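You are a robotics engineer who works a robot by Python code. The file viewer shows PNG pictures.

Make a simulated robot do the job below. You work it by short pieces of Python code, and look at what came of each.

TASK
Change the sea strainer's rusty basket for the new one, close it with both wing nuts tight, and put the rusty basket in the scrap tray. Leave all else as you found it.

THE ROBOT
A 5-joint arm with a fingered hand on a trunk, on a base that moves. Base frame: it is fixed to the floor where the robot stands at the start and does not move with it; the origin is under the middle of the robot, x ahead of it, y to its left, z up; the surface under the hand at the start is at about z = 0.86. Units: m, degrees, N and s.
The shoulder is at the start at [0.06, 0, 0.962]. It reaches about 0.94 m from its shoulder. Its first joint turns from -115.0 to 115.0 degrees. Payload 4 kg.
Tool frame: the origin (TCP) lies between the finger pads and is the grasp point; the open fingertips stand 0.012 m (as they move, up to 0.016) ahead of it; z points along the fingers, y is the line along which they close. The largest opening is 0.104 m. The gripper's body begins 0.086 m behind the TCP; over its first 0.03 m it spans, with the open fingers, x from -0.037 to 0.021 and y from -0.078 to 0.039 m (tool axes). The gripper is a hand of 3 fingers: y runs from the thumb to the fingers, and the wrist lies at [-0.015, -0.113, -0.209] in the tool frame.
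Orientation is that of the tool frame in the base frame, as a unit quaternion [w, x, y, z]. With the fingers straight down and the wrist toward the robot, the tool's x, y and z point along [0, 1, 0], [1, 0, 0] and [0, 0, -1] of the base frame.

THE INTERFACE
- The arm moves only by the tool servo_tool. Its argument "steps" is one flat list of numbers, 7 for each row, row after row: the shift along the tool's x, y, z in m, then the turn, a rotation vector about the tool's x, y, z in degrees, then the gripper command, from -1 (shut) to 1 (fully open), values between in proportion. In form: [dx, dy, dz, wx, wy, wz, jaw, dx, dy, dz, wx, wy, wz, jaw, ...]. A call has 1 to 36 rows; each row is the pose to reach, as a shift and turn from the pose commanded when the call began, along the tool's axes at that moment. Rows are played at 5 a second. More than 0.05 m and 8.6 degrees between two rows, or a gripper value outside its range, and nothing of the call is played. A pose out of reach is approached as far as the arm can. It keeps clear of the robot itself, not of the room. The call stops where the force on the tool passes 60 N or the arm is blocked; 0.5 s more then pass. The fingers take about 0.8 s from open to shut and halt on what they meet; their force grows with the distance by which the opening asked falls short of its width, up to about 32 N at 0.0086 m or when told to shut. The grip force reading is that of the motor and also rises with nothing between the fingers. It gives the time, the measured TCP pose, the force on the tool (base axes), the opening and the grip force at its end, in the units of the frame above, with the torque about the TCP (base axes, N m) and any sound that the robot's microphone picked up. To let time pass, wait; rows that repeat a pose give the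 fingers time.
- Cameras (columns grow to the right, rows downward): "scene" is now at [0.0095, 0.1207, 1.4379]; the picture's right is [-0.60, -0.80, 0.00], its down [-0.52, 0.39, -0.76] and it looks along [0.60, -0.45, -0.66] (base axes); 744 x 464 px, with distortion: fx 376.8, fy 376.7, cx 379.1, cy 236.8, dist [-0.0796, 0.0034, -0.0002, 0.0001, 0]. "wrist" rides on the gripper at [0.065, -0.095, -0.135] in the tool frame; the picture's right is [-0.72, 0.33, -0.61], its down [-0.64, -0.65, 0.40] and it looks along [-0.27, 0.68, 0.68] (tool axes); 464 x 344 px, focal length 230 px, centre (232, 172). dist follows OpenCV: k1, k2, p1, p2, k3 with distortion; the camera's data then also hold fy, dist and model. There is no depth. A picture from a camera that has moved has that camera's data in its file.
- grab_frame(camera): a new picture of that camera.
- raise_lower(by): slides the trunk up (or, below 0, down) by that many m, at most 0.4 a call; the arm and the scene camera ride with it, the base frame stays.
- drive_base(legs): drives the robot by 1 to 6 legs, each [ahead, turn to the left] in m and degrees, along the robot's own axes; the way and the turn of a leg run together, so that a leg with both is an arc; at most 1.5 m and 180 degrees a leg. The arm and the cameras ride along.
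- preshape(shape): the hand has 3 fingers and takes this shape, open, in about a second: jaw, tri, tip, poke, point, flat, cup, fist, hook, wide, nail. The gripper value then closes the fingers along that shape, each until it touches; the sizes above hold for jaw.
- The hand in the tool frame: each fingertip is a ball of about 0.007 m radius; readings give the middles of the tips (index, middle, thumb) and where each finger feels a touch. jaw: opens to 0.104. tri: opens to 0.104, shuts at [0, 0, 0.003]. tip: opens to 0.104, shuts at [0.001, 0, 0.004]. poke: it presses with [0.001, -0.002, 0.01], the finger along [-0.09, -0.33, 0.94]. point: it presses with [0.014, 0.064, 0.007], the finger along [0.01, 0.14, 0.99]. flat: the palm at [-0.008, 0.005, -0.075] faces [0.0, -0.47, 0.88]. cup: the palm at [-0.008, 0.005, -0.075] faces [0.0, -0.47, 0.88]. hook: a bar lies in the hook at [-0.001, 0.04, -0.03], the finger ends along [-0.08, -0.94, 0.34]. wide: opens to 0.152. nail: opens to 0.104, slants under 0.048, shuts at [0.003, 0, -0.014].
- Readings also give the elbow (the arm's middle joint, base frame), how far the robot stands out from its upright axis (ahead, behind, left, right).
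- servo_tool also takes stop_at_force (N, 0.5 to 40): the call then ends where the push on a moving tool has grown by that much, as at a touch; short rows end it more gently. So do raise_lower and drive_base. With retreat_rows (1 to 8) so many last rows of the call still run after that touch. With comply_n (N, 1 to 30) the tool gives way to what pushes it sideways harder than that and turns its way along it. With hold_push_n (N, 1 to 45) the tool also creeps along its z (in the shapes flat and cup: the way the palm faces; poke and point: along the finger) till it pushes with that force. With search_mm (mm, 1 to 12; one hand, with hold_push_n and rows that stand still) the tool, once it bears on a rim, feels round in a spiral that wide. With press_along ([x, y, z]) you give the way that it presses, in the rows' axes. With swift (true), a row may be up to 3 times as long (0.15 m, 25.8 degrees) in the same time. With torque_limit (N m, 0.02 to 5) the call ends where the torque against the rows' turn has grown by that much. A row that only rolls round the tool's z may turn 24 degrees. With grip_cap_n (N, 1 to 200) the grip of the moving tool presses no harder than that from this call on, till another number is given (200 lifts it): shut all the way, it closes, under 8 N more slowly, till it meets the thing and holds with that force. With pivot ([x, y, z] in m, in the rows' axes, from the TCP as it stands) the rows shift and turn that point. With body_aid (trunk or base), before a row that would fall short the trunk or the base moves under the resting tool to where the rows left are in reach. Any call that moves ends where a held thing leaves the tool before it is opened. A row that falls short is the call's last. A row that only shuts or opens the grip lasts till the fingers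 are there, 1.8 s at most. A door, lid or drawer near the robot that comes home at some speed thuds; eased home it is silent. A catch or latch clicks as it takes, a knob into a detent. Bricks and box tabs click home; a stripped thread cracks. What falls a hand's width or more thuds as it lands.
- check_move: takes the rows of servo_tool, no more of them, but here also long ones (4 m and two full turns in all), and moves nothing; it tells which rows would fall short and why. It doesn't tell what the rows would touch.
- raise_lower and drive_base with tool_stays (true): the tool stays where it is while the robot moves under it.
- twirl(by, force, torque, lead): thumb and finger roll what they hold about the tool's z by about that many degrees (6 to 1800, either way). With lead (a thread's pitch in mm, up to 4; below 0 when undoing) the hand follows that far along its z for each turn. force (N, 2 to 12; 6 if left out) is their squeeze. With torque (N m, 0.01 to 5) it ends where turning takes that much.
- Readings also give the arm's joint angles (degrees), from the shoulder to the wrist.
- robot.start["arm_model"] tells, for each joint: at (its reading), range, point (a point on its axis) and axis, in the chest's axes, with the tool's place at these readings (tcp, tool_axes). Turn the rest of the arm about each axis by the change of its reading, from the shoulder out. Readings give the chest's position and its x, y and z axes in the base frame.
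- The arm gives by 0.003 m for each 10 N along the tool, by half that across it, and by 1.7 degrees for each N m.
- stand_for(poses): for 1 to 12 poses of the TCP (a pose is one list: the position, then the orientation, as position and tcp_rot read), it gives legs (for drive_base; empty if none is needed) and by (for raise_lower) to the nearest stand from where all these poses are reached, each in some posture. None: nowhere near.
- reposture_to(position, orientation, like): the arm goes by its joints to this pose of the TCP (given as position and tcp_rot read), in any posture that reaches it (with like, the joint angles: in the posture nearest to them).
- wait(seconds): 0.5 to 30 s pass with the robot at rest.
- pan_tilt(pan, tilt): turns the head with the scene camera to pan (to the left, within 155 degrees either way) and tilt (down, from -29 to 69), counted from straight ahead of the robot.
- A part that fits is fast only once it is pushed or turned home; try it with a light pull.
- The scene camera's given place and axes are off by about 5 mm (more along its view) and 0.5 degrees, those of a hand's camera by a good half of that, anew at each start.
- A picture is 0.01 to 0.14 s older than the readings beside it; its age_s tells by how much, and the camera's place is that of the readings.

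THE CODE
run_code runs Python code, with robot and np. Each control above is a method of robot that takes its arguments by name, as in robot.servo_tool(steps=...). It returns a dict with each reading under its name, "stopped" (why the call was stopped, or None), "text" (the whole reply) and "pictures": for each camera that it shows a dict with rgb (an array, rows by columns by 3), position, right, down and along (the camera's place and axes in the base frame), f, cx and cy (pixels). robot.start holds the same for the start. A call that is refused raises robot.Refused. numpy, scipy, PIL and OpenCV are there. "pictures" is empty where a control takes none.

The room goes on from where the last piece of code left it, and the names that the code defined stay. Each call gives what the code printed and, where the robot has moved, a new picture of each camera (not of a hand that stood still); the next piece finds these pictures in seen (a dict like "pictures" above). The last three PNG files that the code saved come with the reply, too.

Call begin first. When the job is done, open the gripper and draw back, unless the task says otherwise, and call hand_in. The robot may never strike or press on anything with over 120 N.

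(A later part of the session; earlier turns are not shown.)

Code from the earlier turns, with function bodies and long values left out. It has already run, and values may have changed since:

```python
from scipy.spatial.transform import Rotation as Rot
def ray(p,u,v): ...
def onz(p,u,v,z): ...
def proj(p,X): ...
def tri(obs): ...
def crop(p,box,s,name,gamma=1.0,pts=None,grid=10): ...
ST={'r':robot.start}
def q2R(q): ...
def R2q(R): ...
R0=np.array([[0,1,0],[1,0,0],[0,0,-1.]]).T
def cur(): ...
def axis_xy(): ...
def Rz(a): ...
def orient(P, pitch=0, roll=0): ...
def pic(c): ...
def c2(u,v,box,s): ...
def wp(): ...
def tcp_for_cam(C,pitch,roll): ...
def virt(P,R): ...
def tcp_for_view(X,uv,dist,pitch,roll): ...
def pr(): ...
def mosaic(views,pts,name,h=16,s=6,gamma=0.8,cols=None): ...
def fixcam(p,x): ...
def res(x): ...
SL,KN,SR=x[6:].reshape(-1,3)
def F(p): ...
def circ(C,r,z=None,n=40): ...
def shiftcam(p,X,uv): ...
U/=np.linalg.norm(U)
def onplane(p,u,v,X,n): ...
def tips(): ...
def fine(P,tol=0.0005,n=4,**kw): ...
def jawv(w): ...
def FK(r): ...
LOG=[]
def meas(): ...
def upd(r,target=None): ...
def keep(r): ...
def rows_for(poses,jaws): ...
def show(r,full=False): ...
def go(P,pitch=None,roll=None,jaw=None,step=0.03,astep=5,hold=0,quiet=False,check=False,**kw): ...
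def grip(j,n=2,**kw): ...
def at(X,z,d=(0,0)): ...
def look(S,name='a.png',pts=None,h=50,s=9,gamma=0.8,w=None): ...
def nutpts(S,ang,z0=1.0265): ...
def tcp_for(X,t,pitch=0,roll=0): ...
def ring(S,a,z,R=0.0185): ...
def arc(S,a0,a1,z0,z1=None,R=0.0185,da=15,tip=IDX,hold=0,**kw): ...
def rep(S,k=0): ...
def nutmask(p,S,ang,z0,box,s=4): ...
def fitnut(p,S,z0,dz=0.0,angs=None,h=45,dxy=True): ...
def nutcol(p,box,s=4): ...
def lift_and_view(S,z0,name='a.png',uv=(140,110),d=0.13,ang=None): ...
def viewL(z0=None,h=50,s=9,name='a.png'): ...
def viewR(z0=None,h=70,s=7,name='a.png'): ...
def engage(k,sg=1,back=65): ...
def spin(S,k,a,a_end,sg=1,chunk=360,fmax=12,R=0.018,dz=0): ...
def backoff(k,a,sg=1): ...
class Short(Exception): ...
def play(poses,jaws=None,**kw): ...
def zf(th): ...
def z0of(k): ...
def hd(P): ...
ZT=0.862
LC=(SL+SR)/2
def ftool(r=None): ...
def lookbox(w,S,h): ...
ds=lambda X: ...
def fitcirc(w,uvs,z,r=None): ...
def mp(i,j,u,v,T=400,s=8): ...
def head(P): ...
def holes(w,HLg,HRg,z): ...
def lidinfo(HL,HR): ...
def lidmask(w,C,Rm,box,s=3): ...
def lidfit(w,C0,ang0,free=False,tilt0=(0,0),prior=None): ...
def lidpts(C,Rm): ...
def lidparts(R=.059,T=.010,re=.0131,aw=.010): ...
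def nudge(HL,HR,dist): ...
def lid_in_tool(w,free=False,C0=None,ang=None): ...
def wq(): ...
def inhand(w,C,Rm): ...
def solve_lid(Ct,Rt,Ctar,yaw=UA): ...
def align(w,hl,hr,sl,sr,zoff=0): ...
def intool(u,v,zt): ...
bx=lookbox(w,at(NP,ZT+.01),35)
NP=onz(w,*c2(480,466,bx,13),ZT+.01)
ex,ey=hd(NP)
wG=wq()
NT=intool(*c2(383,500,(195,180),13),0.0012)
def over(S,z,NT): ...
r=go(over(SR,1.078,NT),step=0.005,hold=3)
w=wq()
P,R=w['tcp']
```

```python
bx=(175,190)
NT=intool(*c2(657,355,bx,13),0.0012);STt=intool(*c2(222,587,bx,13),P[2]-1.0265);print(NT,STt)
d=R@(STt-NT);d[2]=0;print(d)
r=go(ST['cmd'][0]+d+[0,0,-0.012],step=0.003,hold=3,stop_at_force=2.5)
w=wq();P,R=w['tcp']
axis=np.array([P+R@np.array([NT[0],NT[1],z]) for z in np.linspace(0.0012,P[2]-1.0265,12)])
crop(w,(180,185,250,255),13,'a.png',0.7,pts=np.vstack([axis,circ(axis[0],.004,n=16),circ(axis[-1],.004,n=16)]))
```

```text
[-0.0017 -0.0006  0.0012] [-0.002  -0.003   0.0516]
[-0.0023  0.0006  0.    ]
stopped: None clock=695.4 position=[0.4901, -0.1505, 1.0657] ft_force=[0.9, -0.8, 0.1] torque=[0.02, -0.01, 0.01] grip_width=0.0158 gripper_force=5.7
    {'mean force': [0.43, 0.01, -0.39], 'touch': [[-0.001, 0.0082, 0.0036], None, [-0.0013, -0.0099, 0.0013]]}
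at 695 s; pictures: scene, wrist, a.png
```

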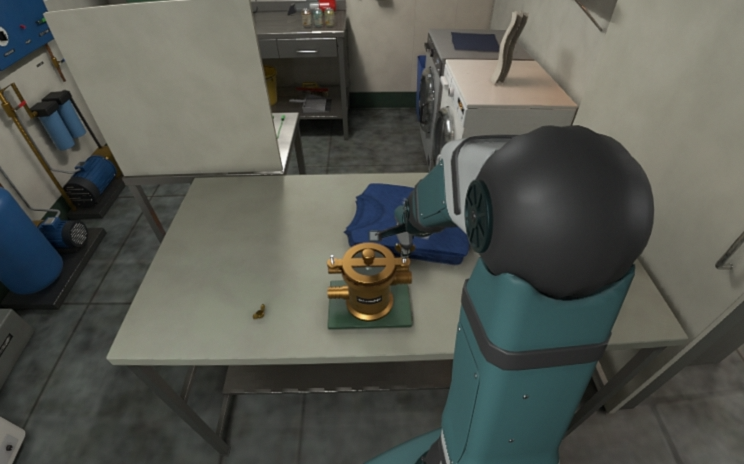

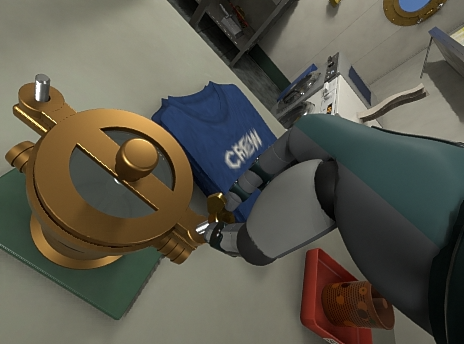

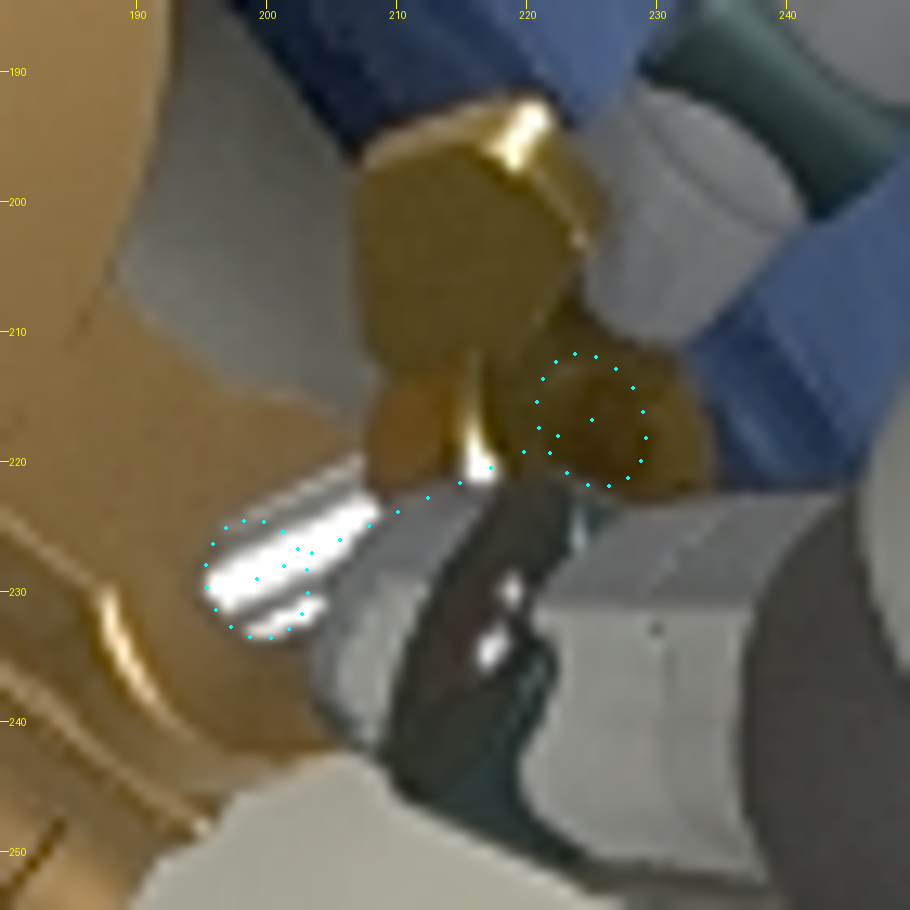

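```python
r=go(at(ST['cmd'][0],1.039),step=0.001,stop_at_force=2.2);print(r['fingertips'])
w=wq();crop(w,(185,180,255,250),13,'a.png',0.7)
```

```text
stopped: stopped in row 11: the force on the tool changed by as much as was asked; the commanded pose now lies on the row's line, as far along as the tool got clock=698.0 position=[0.4915, -0.1507, 1.0586] ft_force=[0.3, 0.1, 1.0] torque=[0.0, -0.01, 0.02] grip_width=0.0156 gripper_force=6.6
    {'touch': [[-0.0008, 0.0071, 0.004], None, [-0.003, -0.0099, 0.0022]], 'stopped in row 11': "the force on the tool changed by as much as was asked; the commanded pose now lies on the row's line, as far along as the tool got"}
[[0.0011, 0.0119, 0.0036], [-0.0082, -0.002, -0.0587], [-0.001, -0.0158, 0.0019]]
at 698 s; pictures: scene, wrist, a.png
```

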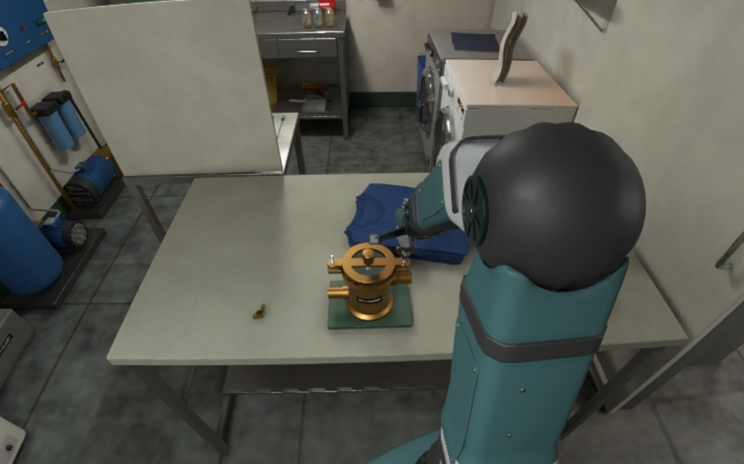

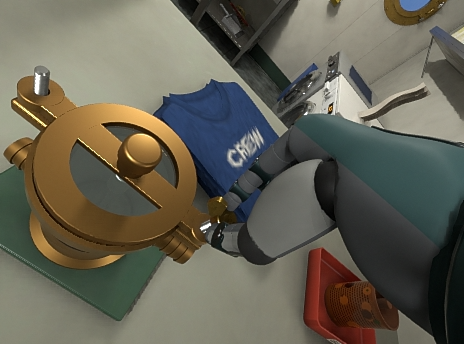

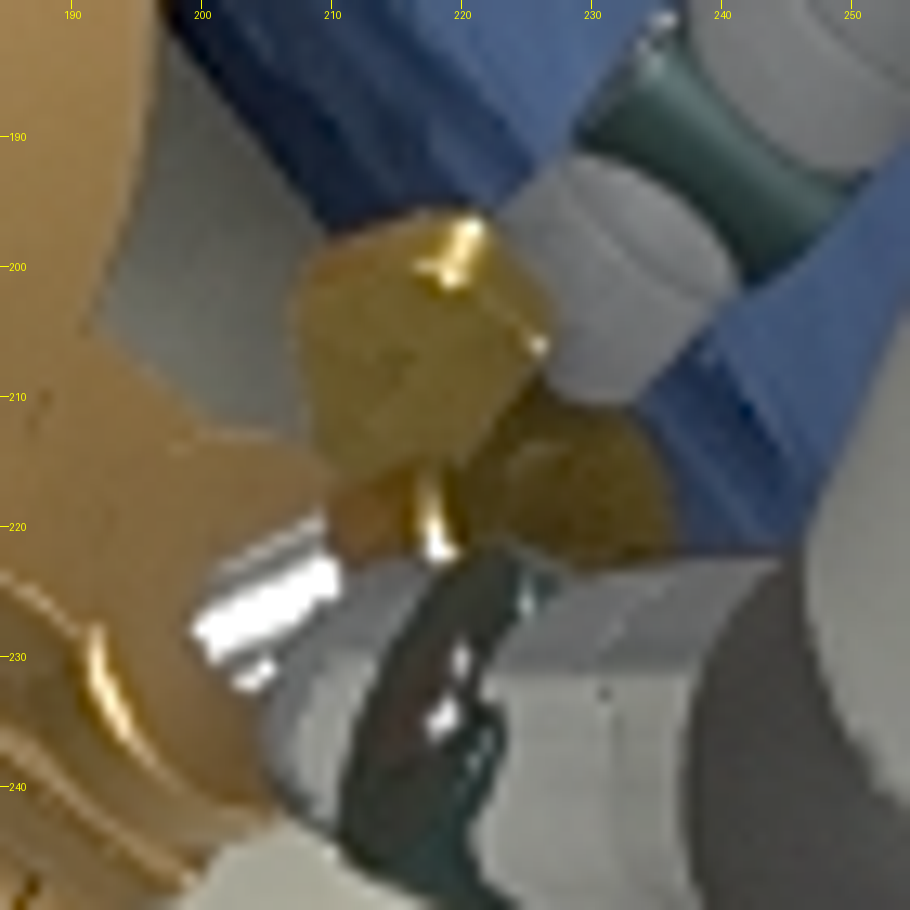

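```python
P,R=w['tcp'];bx=(185,180)
print(P,FK(ST['r'])[0],[ (l['position'],FK(l)[0].round(4)) for l in LOG[-3:-1]])
for zt in (0.0,0.0012): print('nut',zt,intool(*c2(558,510,bx,13),zt))
for z in (1.0565,1.0575,1.0586): print('stud',z,intool(*c2(250,632,bx,13),z-1.0265))
def tool_nut(xy,ang,zt,tilt=(0,0)):
    pts=nutpts(np.zeros(3),ang,-0.01)[12:];pts=np.vstack([pts,circ([0,0,0],.004,n=16),circ([0,0,-0.01],.0102,n=24)])
    pts=pts@Rot.from_euler('xy',tilt,degrees=True).as_matrix().T
    return pts+R0@np.array([xy[0],xy[1],zt])
w0=F(virt(np.zeros(3),R0));w0['rgb']=w['rgb']
crop(w0,(185,180,255,250),13,'a.png',0.6,pts=tool_nut(intool(*c2(558,510,bx,13),0.0005),90,0.0005))
w0['rgb']=wG['rgb']
crop(w0,(185,180,255,250),13,'b.png',0.6,pts=tool_nut([-0.0012,-0.002],88,0.0012))
```

```text
[ 0.4915 -0.1507  1.0586] [ 0.4917 -0.1498  1.0579] [([0.492, -0.1499, 1.0785], array([ 0.493 , -0.1502,  1.0784])), ([0.4901, -0.1505, 1.0657], array([ 0.4911, -0.1495,  1.0658]))]
nut 0.0 [-0.0036 -0.0014  0.    ]
nut 0.0012 [-0.0042 -0.0006  0.0012]
stud 1.0565 [-0.0013 -0.0027  0.03  ]
stud 1.0575 [-0.0017 -0.0021  0.031 ]
stud 1.0586 [-0.0021 -0.0015  0.0321]
at 698 s; pictures: a.png, b.png
```

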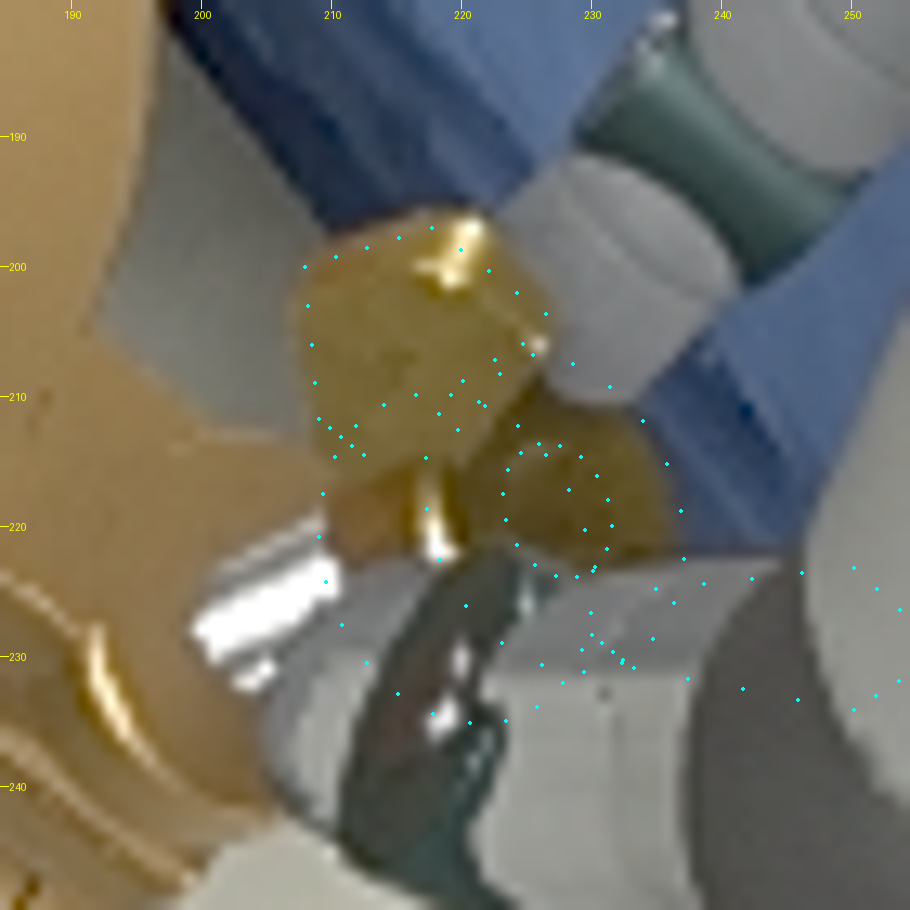

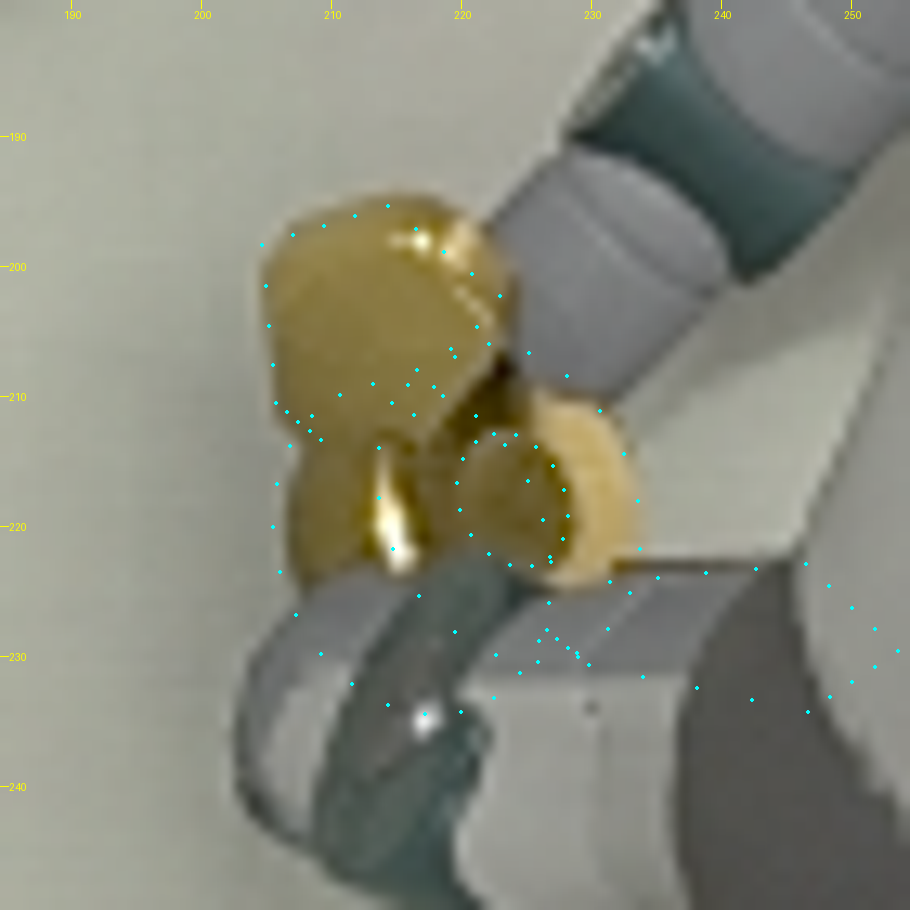

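```python
NT=np.array([-0.0038,-0.0011,0.0005]);SP=LC-U*0.044
r=go(ST['cmd'][0]+[0,0,0.004],step=0.001,quiet=True)
r=go(over(SP,ST['cmd'][0][2],NT),step=0.003,quiet=True)
r=go(at(ST['cmd'][0],1.0415),step=0.002,hold=2);print(r['fingertips'])
for k in range(10):
    r=go(ST['cmd'][0]+[0,0,-0.0008],hold=3,quiet=True);print(r['position'],r['mean force'],r.get('touch'))
    if r['mean force'][2]>0.7 or r['stopped']:break
w=wq();crop(w,(185,180,255,250),13,'a.png',0.7)
```

```text
stopped: None clock=705.0 position=[0.5065, -0.1177, 1.0414] ft_force=[-0.1, -0.3, -0.6] torque=[0.03, -0.02, 0.01] grip_width=0.0143 gripper_force=2.7
    {'mean force': [0.11, -0.32, -0.14], 'touch': [[-0.0006, 0.007, 0.0047], None, [-0.0021, -0.0111, 0.0027]]}
[[0.0011, 0.0119, 0.0036], [-0.0094, -0.0041, -0.0537], [0.0004, -0.0157, 0.0034]]
[0.5065, -0.1177, 1.0412] [0.37, -0.18, -0.29] [[-0.0002, 0.0074, 0.0045], None, [-0.0022, -0.0106, 0.0022]]
[0.5053, -0.1172, 1.0399] [-0.29, 0.06, -0.13] [[-0.0009, 0.007, 0.0036], None, [-0.0017, -0.0112, 0.003]]
[0.5058, -0.1174, 1.0395] [-0.08, 0.34, -0.48] [[-0.0005, 0.0065, 0.0041], None, [-0.0018, -0.0102, 0.0031]]
[0.5058, -0.1174, 1.0395] [-0.29, -0.07, -0.22] [[-0.001, 0.0068, 0.0044], None, [-0.0017, -0.0111, 0.0033]]
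[0.5053, -0.1169, 1.0379] [0.12, 0.17, -0.26] [[-0.0009, 0.0075, 0.0033], None, [-0.0023, -0.0104, 0.003]]
[0.5053, -0.1169, 1.0374] [0.13, 0.13, 1.38] [[-0.0015, 0.0067, 0.0045], None, [-0.0014, -0.0109, 0.0037]]
at 710 s; pictures: scene, wrist, a.png
```

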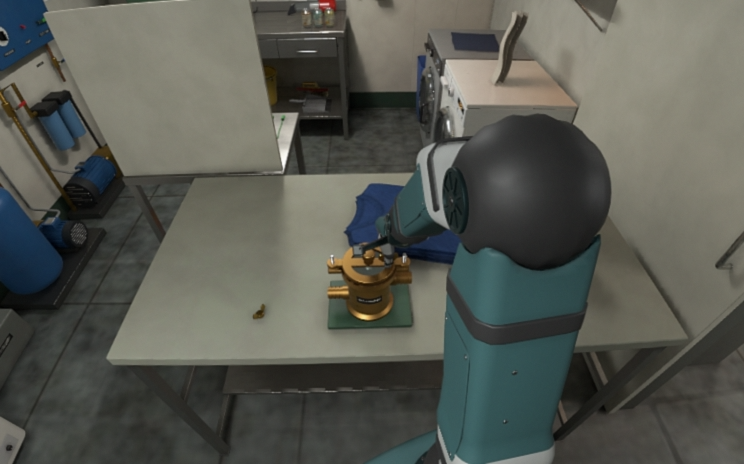

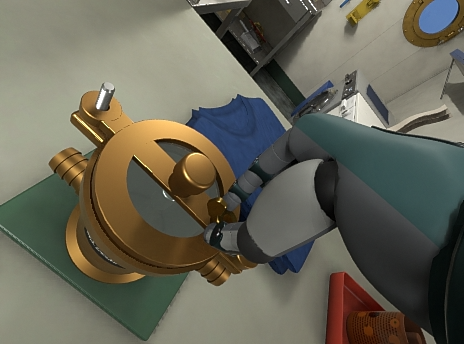

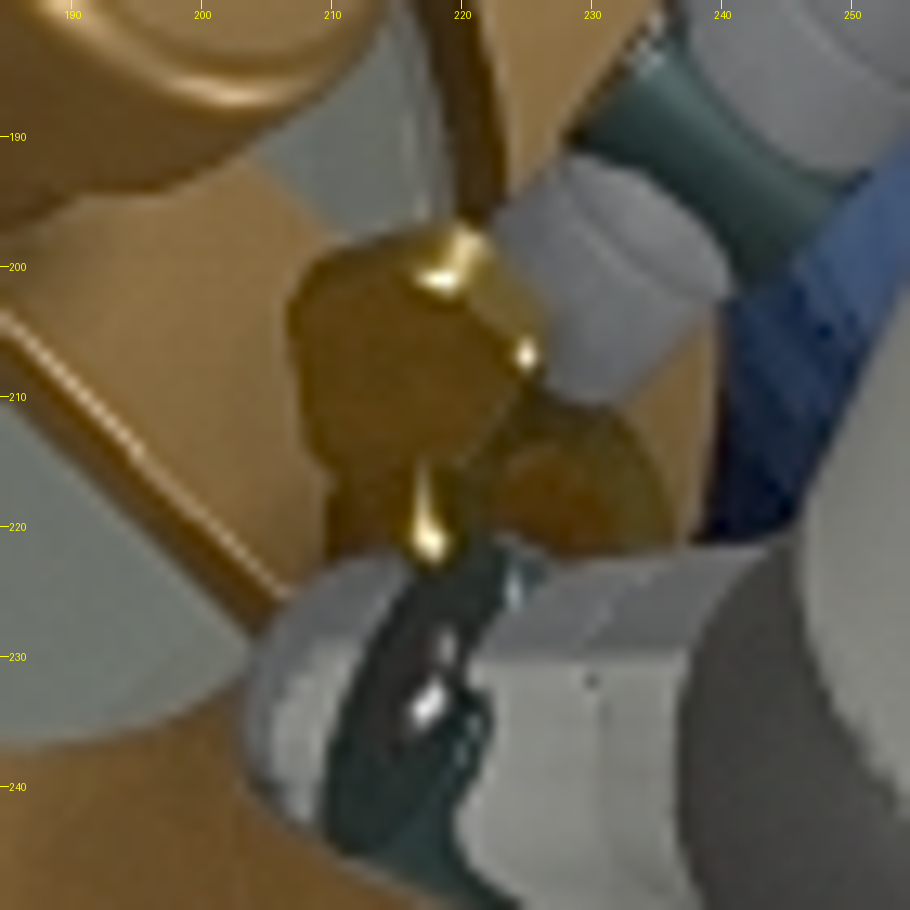

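```python
r=go(ST['cmd'][0]+[0,0,0.0005],quiet=True)
r=grip(jawv(0.036),n=3)
r=go(at(ST['cmd'][0],1.10),step=0.008,quiet=True)
r=keep(robot.preshape(shape='tri'));ST['jaw']=1.
r=go(at(SP,1.10),jaw=jawv(0.040),quiet=True,hold=3)
r=go(at(SP,1.066),step=0.008,quiet=True,hold=3)
w=wq();f=fitnut(w,SP,1.0265);print(f,head(SP)+90)
look(at(SP,1.0365),pts=nutpts(at(SP,1.0365),f[0],1.0265),w=w,h=35,s=13,gamma=0.6)
```

```text
stopped: None clock=712.6 position=[0.5061, -0.116, 1.037] ft_force=[-0.7, 0.2, 0.4] torque=[-0.01, -0.02, 0.0] grip_width=0.0355 gripper_force=0.1
    {'mean force': [-0.14, 0.17, 0.91]}
(np.float64(79.0), 155, array([ 1.75, -0.25])) 72.9790733119814
at 719 s; pictures: scene, wrist, a.png
```

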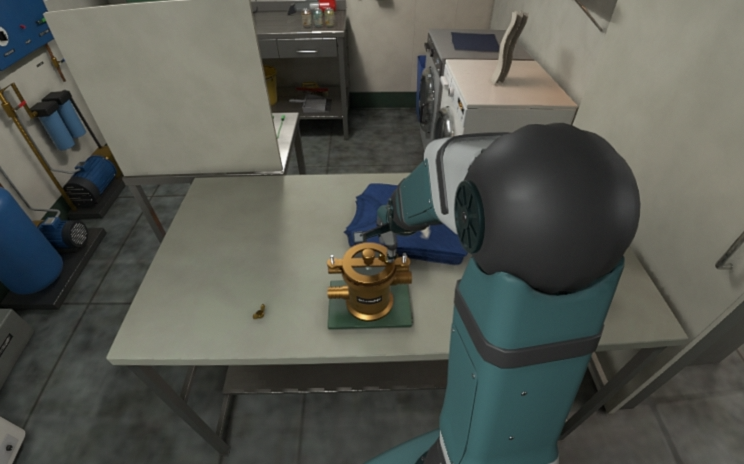

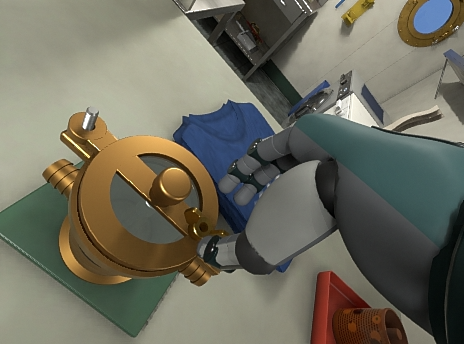

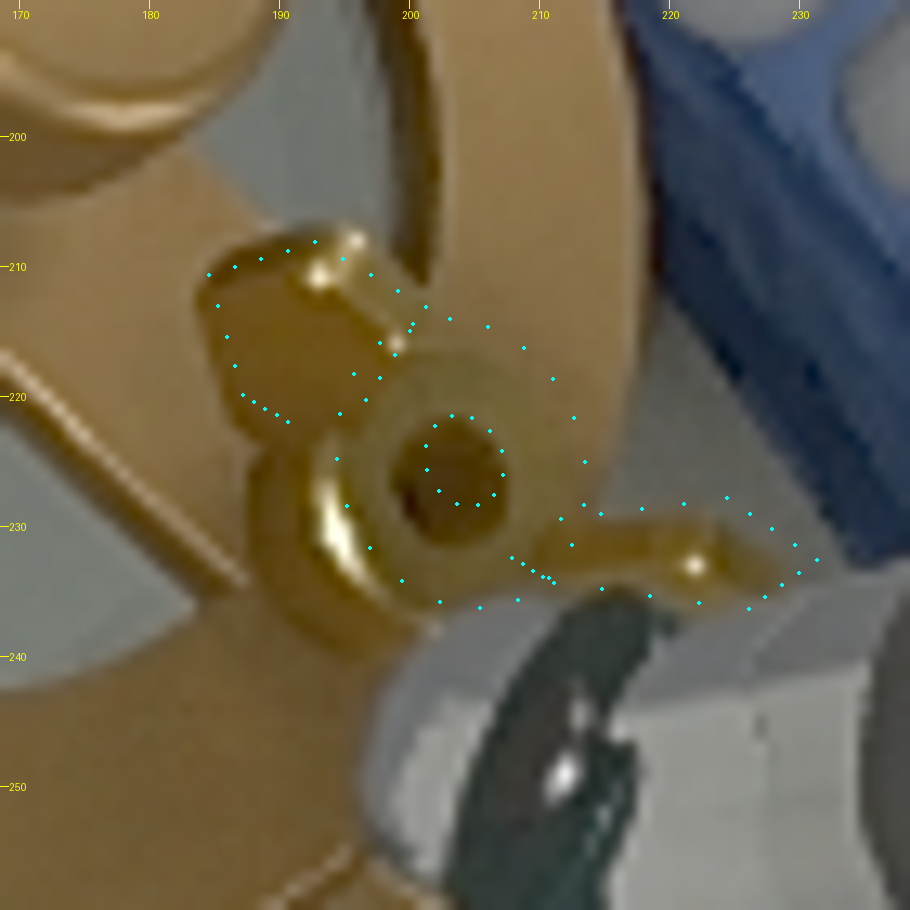

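```python
bx=lookbox(w,at(SP,1.0365),35);NP=onz(w,*c2(451,480,bx,13),1.0365);print(NP)
ex,ey=hd(NP)
r=go(at(NP,1.0383)+ex*0.0003,step=0.003,hold=3,stop_at_force=2.5)
w=wq();P,R=w['tcp']
crop(w,(195,180,265,250),13,'a.png',0.6,pts=np.vstack([circ(at(P,1.0365),.004,n=24),circ(at(P,1.0365),.0092,n=24)]))
```

```text
[ 0.503  -0.1196  1.0365]
stopped: None clock=721.4 position=[0.5019, -0.1192, 1.038] ft_force=[1.3, 0.6, 0.2] torque=[-0.05, -0.05, -0.01] grip_width=0.0404 gripper_force=0.1
    {'mean force': [-0.25, 0.07, -0.14]}
at 721 s; pictures: scene, wrist, a.png
```

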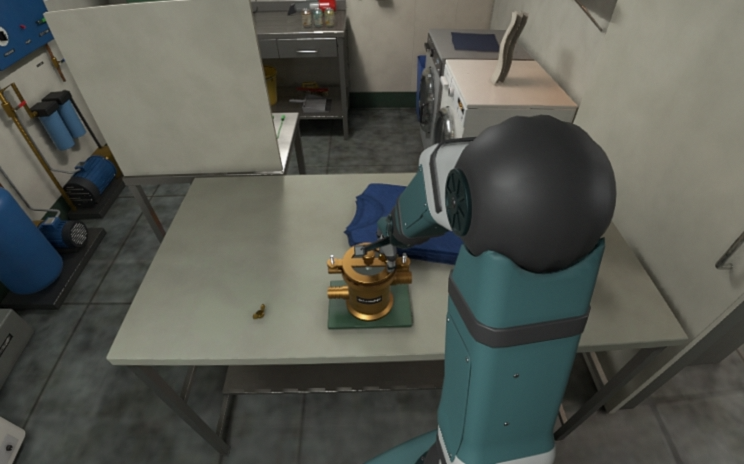

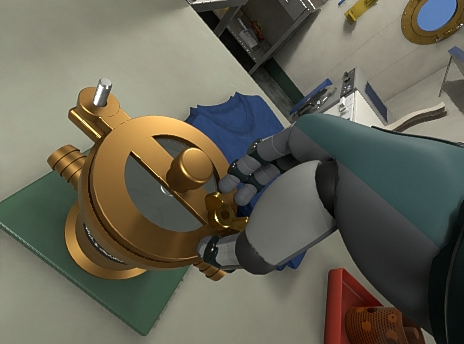

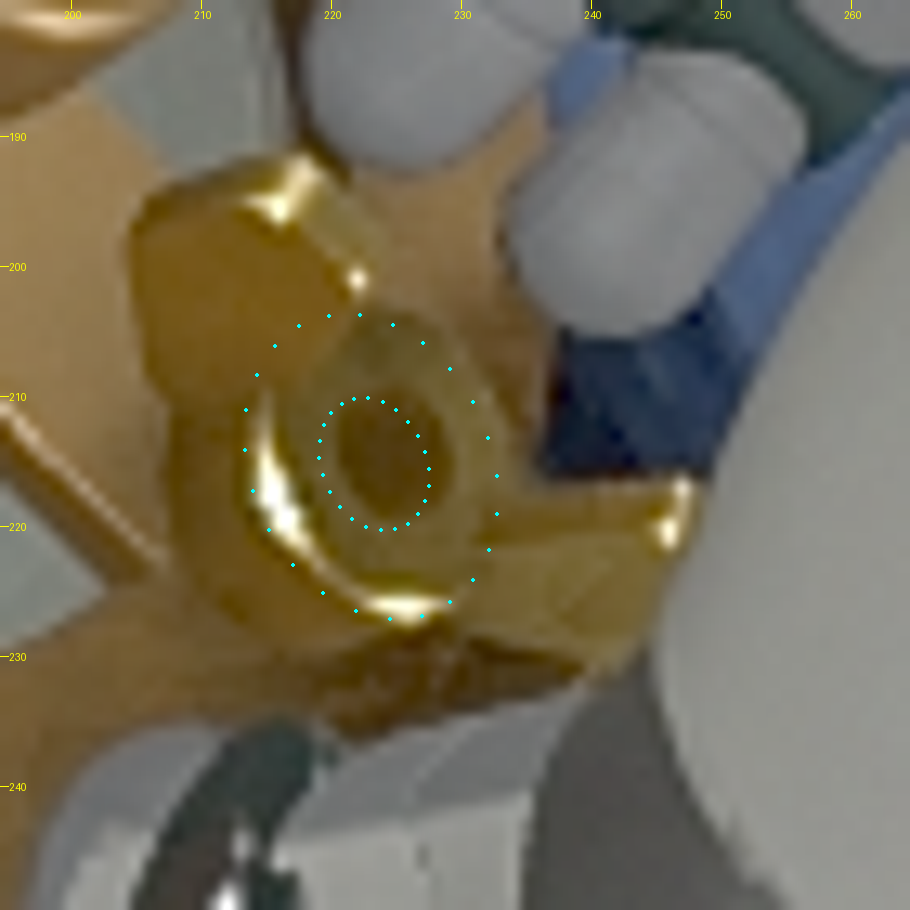

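```python
r=go(ST['cmd'][0]-ex*0.0005,hold=1,quiet=True)
r=grip(-1,n=7,grip_cap_n=7); print(r['fingertips'])
r=grip(-1,n=3,grip_cap_n=9); print(r['fingertips'])
wG=wq()
r=go(ST['cmd'][0]+[0,0,0.028],step=0.002,hold=3);print(r['fingertips'])
w=wq()
crop(wG,(190,180,260,250),13,'a.png',0.6)
crop(w,(190,180,260,250),13,'b.png',0.6)
```

```text
stopped: None clock=724.9 position=[0.502, -0.1191, 1.0383] ft_force=[-0.7, -0.1, 0.5] torque=[-0.02, -0.02, 0.0] grip_width=0.0099 gripper_force=7.0
    {'mean force': [0.03, 0.03, 0.43], 'touch': [[0.0057, 0.0035, 0.0043], [-0.0066, 0.007, 0.0042], [-0.0012, -0.009, 0.0025]]}
[[0.0082, 0.0067, 0.0048], [-0.009, 0.0119, 0.0042], [-0.0012, -0.0156, 0.0027]]
stopped: None clock=725.6 position=[0.5019, -0.1191, 1.0385] ft_force=[0.1, 1.1, 1.7] torque=[-0.02, -0.01, 0.02] grip_width=0.0084 gripper_force=8.6
    {'mean force': [0.15, 0.22, 1.18], 'touch': [[0.0058, 0.0033, 0.0044], [-0.0062, 0.0065, 0.004], [-0.0016, -0.0091, 0.0027]]}
[[0.0082, 0.0074, 0.0044], [-0.009, 0.0119, 0.0042], [-0.0002, -0.0162, 0.0028]]
stopped: None clock=729.3 position=[0.5026, -0.1199, 1.0665] ft_force=[0.3, -0.3, -0.3] torque=[0.0, 0.05, 0.01] grip_width=0.0081 gripper_force=9.0
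    {'mean force': [-0.14, -0.33, -0.29], 'touch': [[0.0063, 0.0036, 0.0041], [-0.0066, 0.0063, 0.0047], [-0.0007, -0.0111, 0.0029]]}
[[0.0075, 0.0053, 0.0045], [-0.0092, 0.0104, 0.0038], [-0.0002, -0.0162, 0.0028]]
at 729 s; pictures: scene, wrist, a.png, b.png
```

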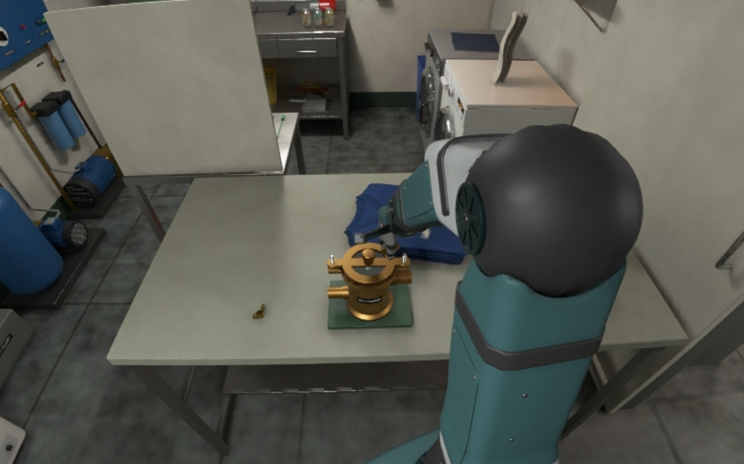

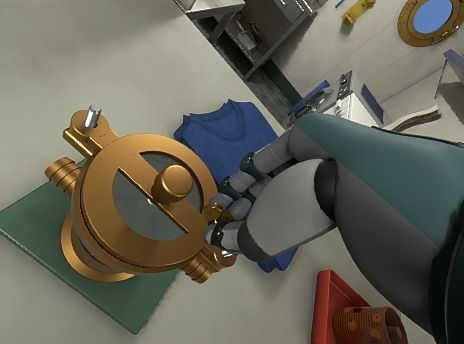

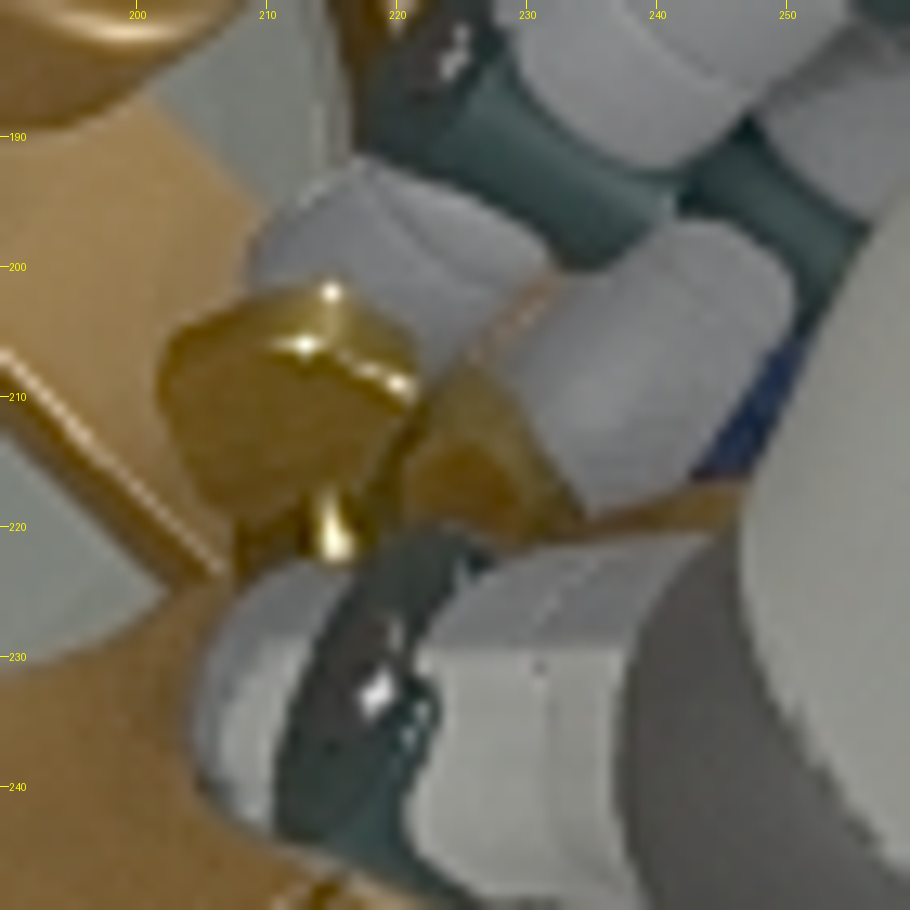

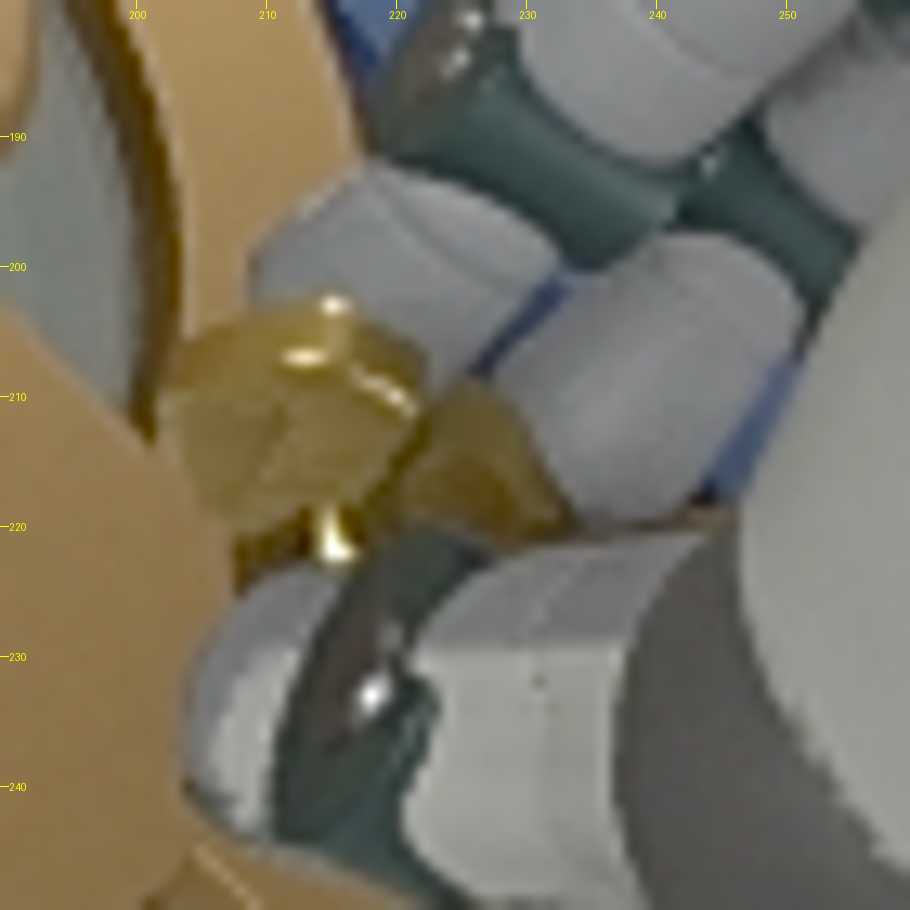

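```python
NT=intool(*c2(462,515,(190,180),13),0.0018);print(NT)
r=go(over(SR,1.0665,NT),step=0.004,hold=1,quiet=True)
r=go(over(SR,1.0608,NT),step=0.001,hold=3)
def stud_view(NT,ang,name='a.png'):
    w=wq();P,R=w['tcp'];w0=F(virt(np.zeros(3),R0));w0['rgb']=w['rgb']
    zb=P[2]-1.0265
    ax=np.array([R0@np.array([NT[0],NT[1],z]) for z in np.linspace(NT[2],zb,8)])
    crop(w0,(188,194,244,244),18,name,0.6,pts=np.vstack([ax,circ(ax[-1],.004,n=16),tool_nut(NT,ang,NT[2])]));return w,zb
w,zb=stud_view(NT,112);print(zb,ST['r']['fingertips'])
```

```text
[-0.0027 -0.0018  0.0018]
stopped: None clock=733.4 position=[0.493, -0.1508, 1.0601] ft_force=[0.8, -0.2, -1.1] torque=[0.0, 0.03, -0.01] grip_width=0.0069 gripper_force=6.3
    {'mean force': [-0.19, 0.21, -0.18], 'touch': [[0.0061, 0.003, 0.0039], [-0.0075, 0.0066, 0.0041], [-0.0013, -0.0098, 0.0026]]}
0.03412499999999996 [[0.0091, 0.0068, 0.0051], [-0.0091, 0.0119, 0.0039], [-0.0012, -0.0162, 0.0035]]
at 733 s; pictures: scene, wrist, a.png
```

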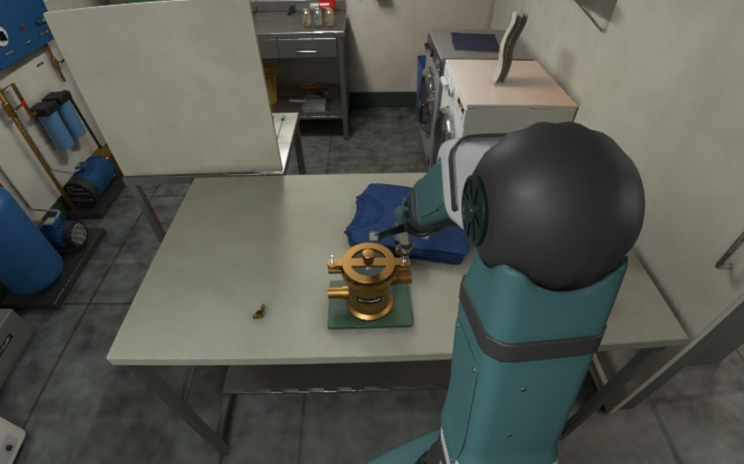

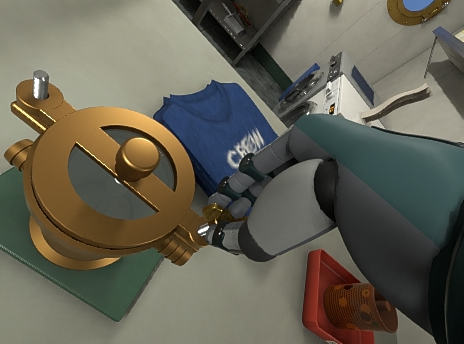

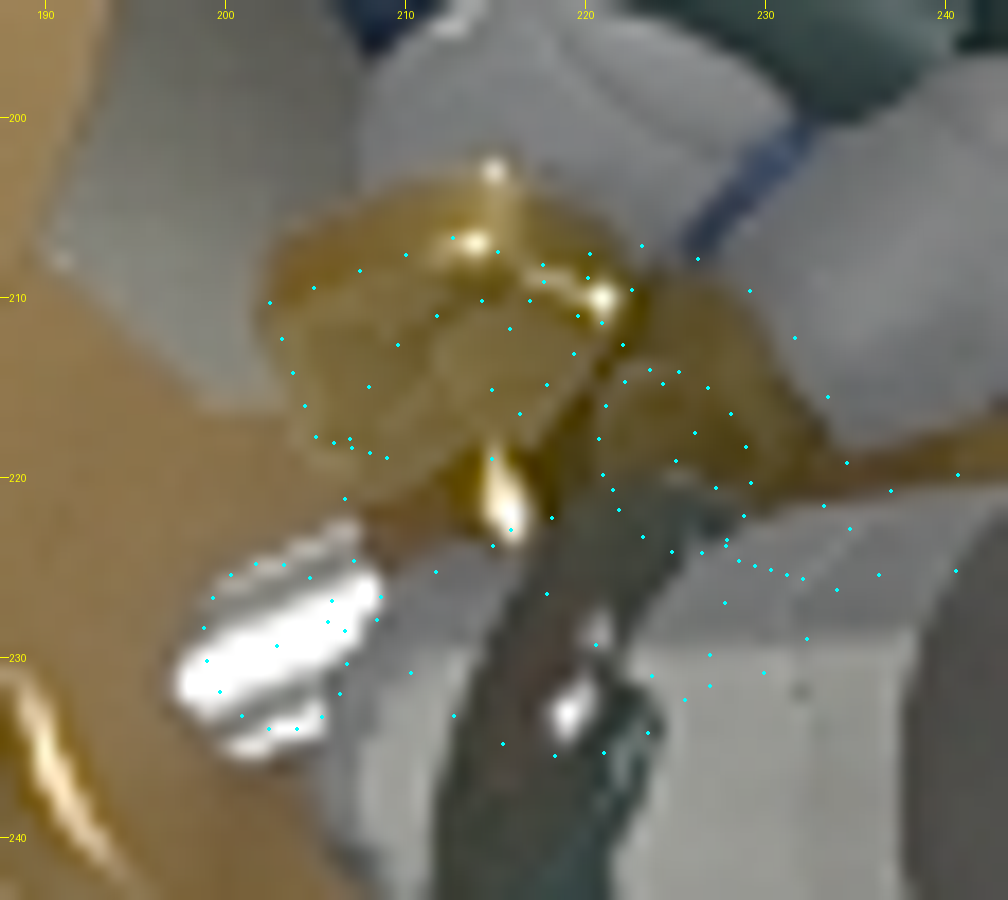

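```python
bx=(188,194)
STt=intool(*c2(254,666,bx,18),zb);print(STt,NT)
d=ST['cmd'][1]@(STt-NT);d[2]=0
def jog(d,n=3,**kw):
    P,R=ST['cmd'];Q=P+d;r=robot.servo_tool(steps=rows_for([(Q,orient(Q,ST['pitch'],ST['roll']))]*n,[ST['jaw']]*n),**kw)
    keep(r)
    if r['stopped']: upd(r);show(r)
    else: ST['cmd']=(Q,orient(Q,ST['pitch'],ST['roll']))
    return r
r=jog(d);print(r['position'],FK(r)[0])
w,zb=stud_view(NT,108)
```

```text
[-0.0021 -0.0034  0.0341] [-0.0027 -0.0018  0.0018]
[0.4923, -0.1492, 1.0609] [ 0.493  -0.1495  1.0618]
at 734 s; pictures: scene, wrist, a.png
```

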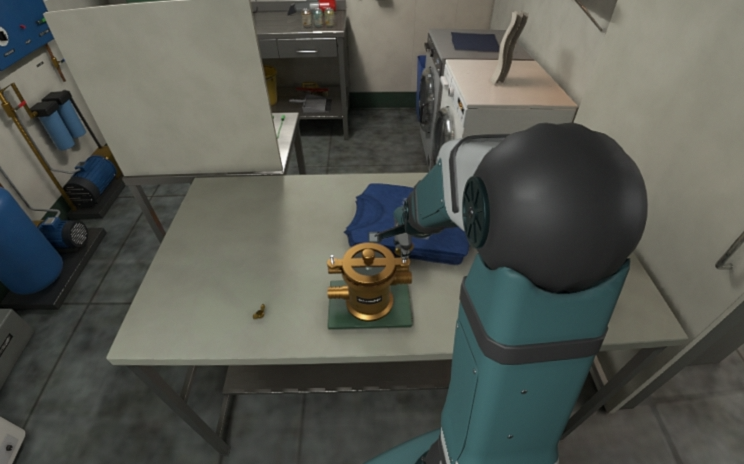

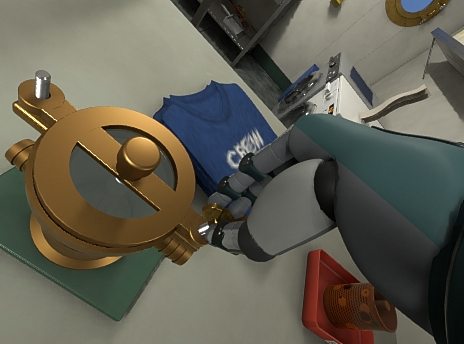

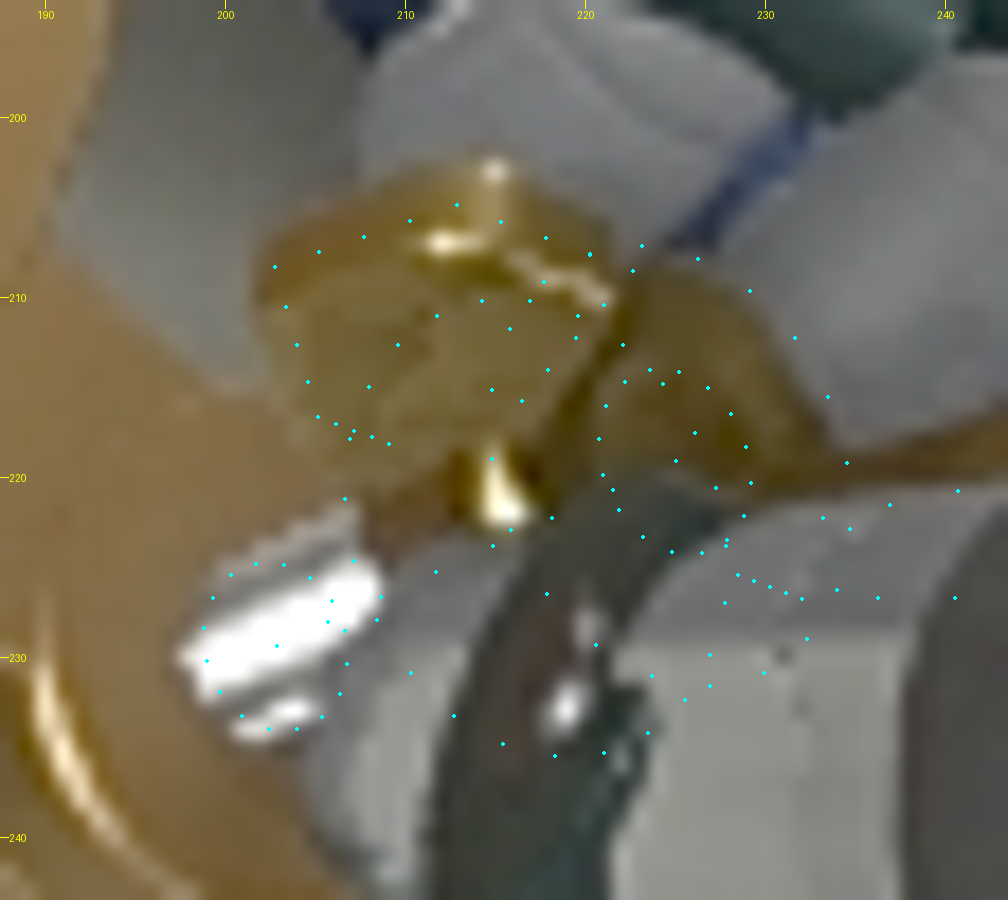

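```python
def creep(zend,st=0.0007,fmax=0.9,n=4):
    while ST['cmd'][0][2]>zend:
        r=jog(np.array([0,0,-st]),n=n);f=np.array(r['mean force'])
        print(ST['cmd'][0][2].round(4),FK(r)[0].round(4),f,r.get('touch',[None]*3)[2])
        if r['stopped'] or f[2]>fmax: return False
    return True
ok=creep(1.053)
w,zb=stud_view(NT,108)
```

```text
1.0599 [ 0.4934 -0.1497  1.062 ] [ 0.29  0.3  -0.31] [-0.0009, -0.0097, 0.0028]
1.0592 [ 0.493  -0.1495  1.0601] [ 0.06  0.19 -0.19] [-0.001, -0.0102, 0.0036]
1.0585 [ 0.4935 -0.1497  1.0597] [0.36 0.18 0.41] [-0.0014, -0.01, 0.0027]
1.0578 [ 0.4935 -0.1497  1.0597] [0.15 0.02 0.58] [-0.0009, -0.0102, 0.0028]
1.0571 [ 0.4929 -0.1496  1.0584] [ 0.85 -0.45  1.38] [-0.0003, -0.0102, 0.0034]
at 739 s; pictures: scene, wrist, a.png
```

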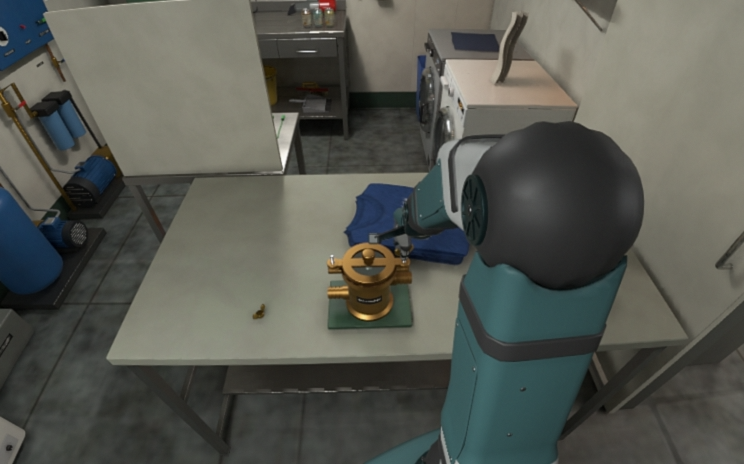

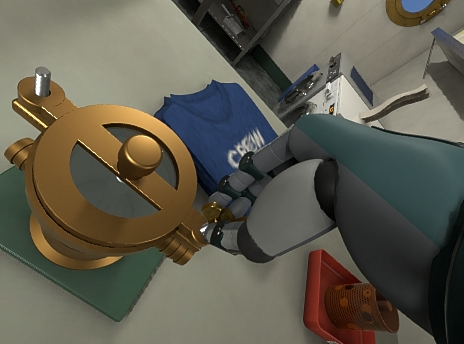

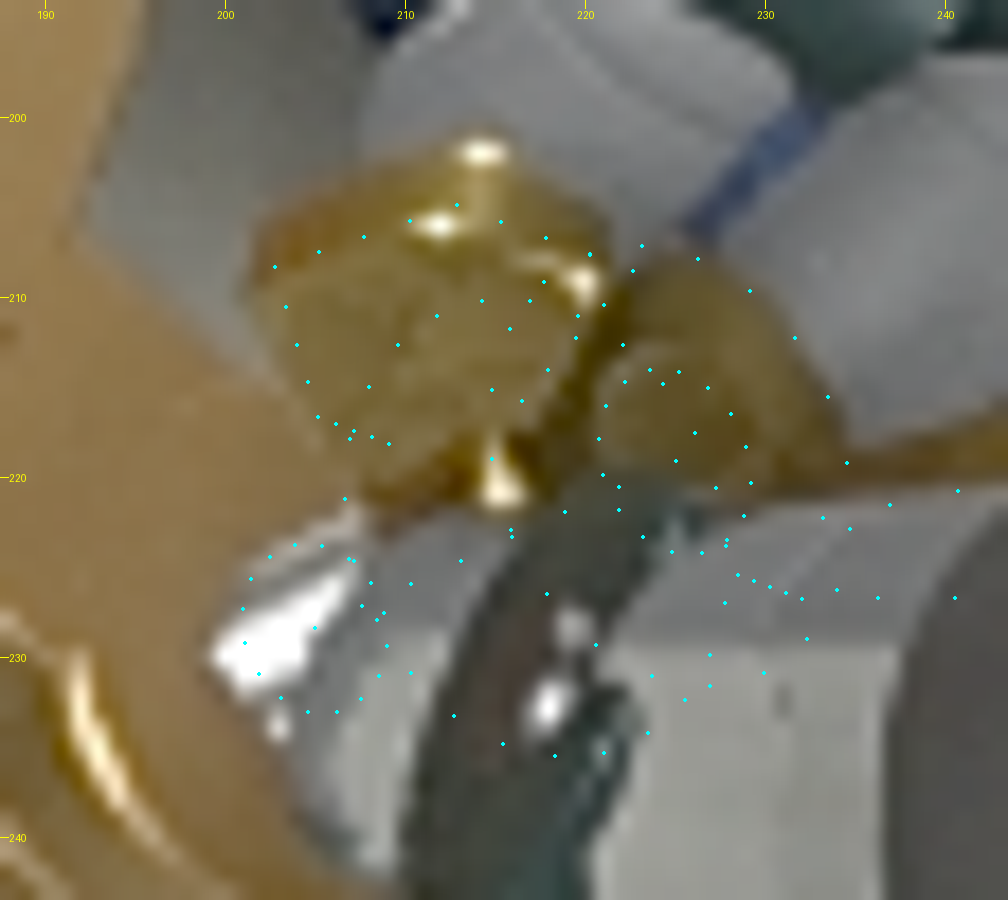

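```python
for zt in (0.0018,0.003):
    print(intool(*c2(670,438,bx,18),zt),intool(*c2(285,640,bx,18),zt+0.030))
ex,ey=hd(SR)
for k in range(3):
    r=jog(-ey*0.0006,n=5);print(FK(r)[0].round(4),r['mean force'],r['fingertips'])
    if r['mean force'][2]<0.4:break
w,zb=stud_view(NT,108)
```

```text
[-0.002  -0.0011  0.0018] [-0.0021 -0.0026  0.0318]
[-0.0026 -0.0002  0.003 ] [-0.0025 -0.0019  0.033 ]
[ 0.4928 -0.1485  1.0585] [2.07, -0.62, 1.25] [[0.0096, 0.0069, 0.0051], [-0.0091, 0.0119, 0.0039], [0.0003, -0.0148, 0.0028]]
[ 0.4923 -0.1484  1.0586] [2.58, -1.1, 1.21] [[0.0096, 0.0069, 0.0051], [-0.0091, 0.0119, 0.0039], [0.0003, -0.0148, 0.0028]]
[ 0.4921 -0.1491  1.0595] [1.57, 0.04, 1.72] [[0.0088, 0.0059, 0.004], [-0.0091, 0.0119, 0.0039], [-0.0003, -0.016, 0.0032]]
at 743 s; pictures: scene, wrist, a.png
```

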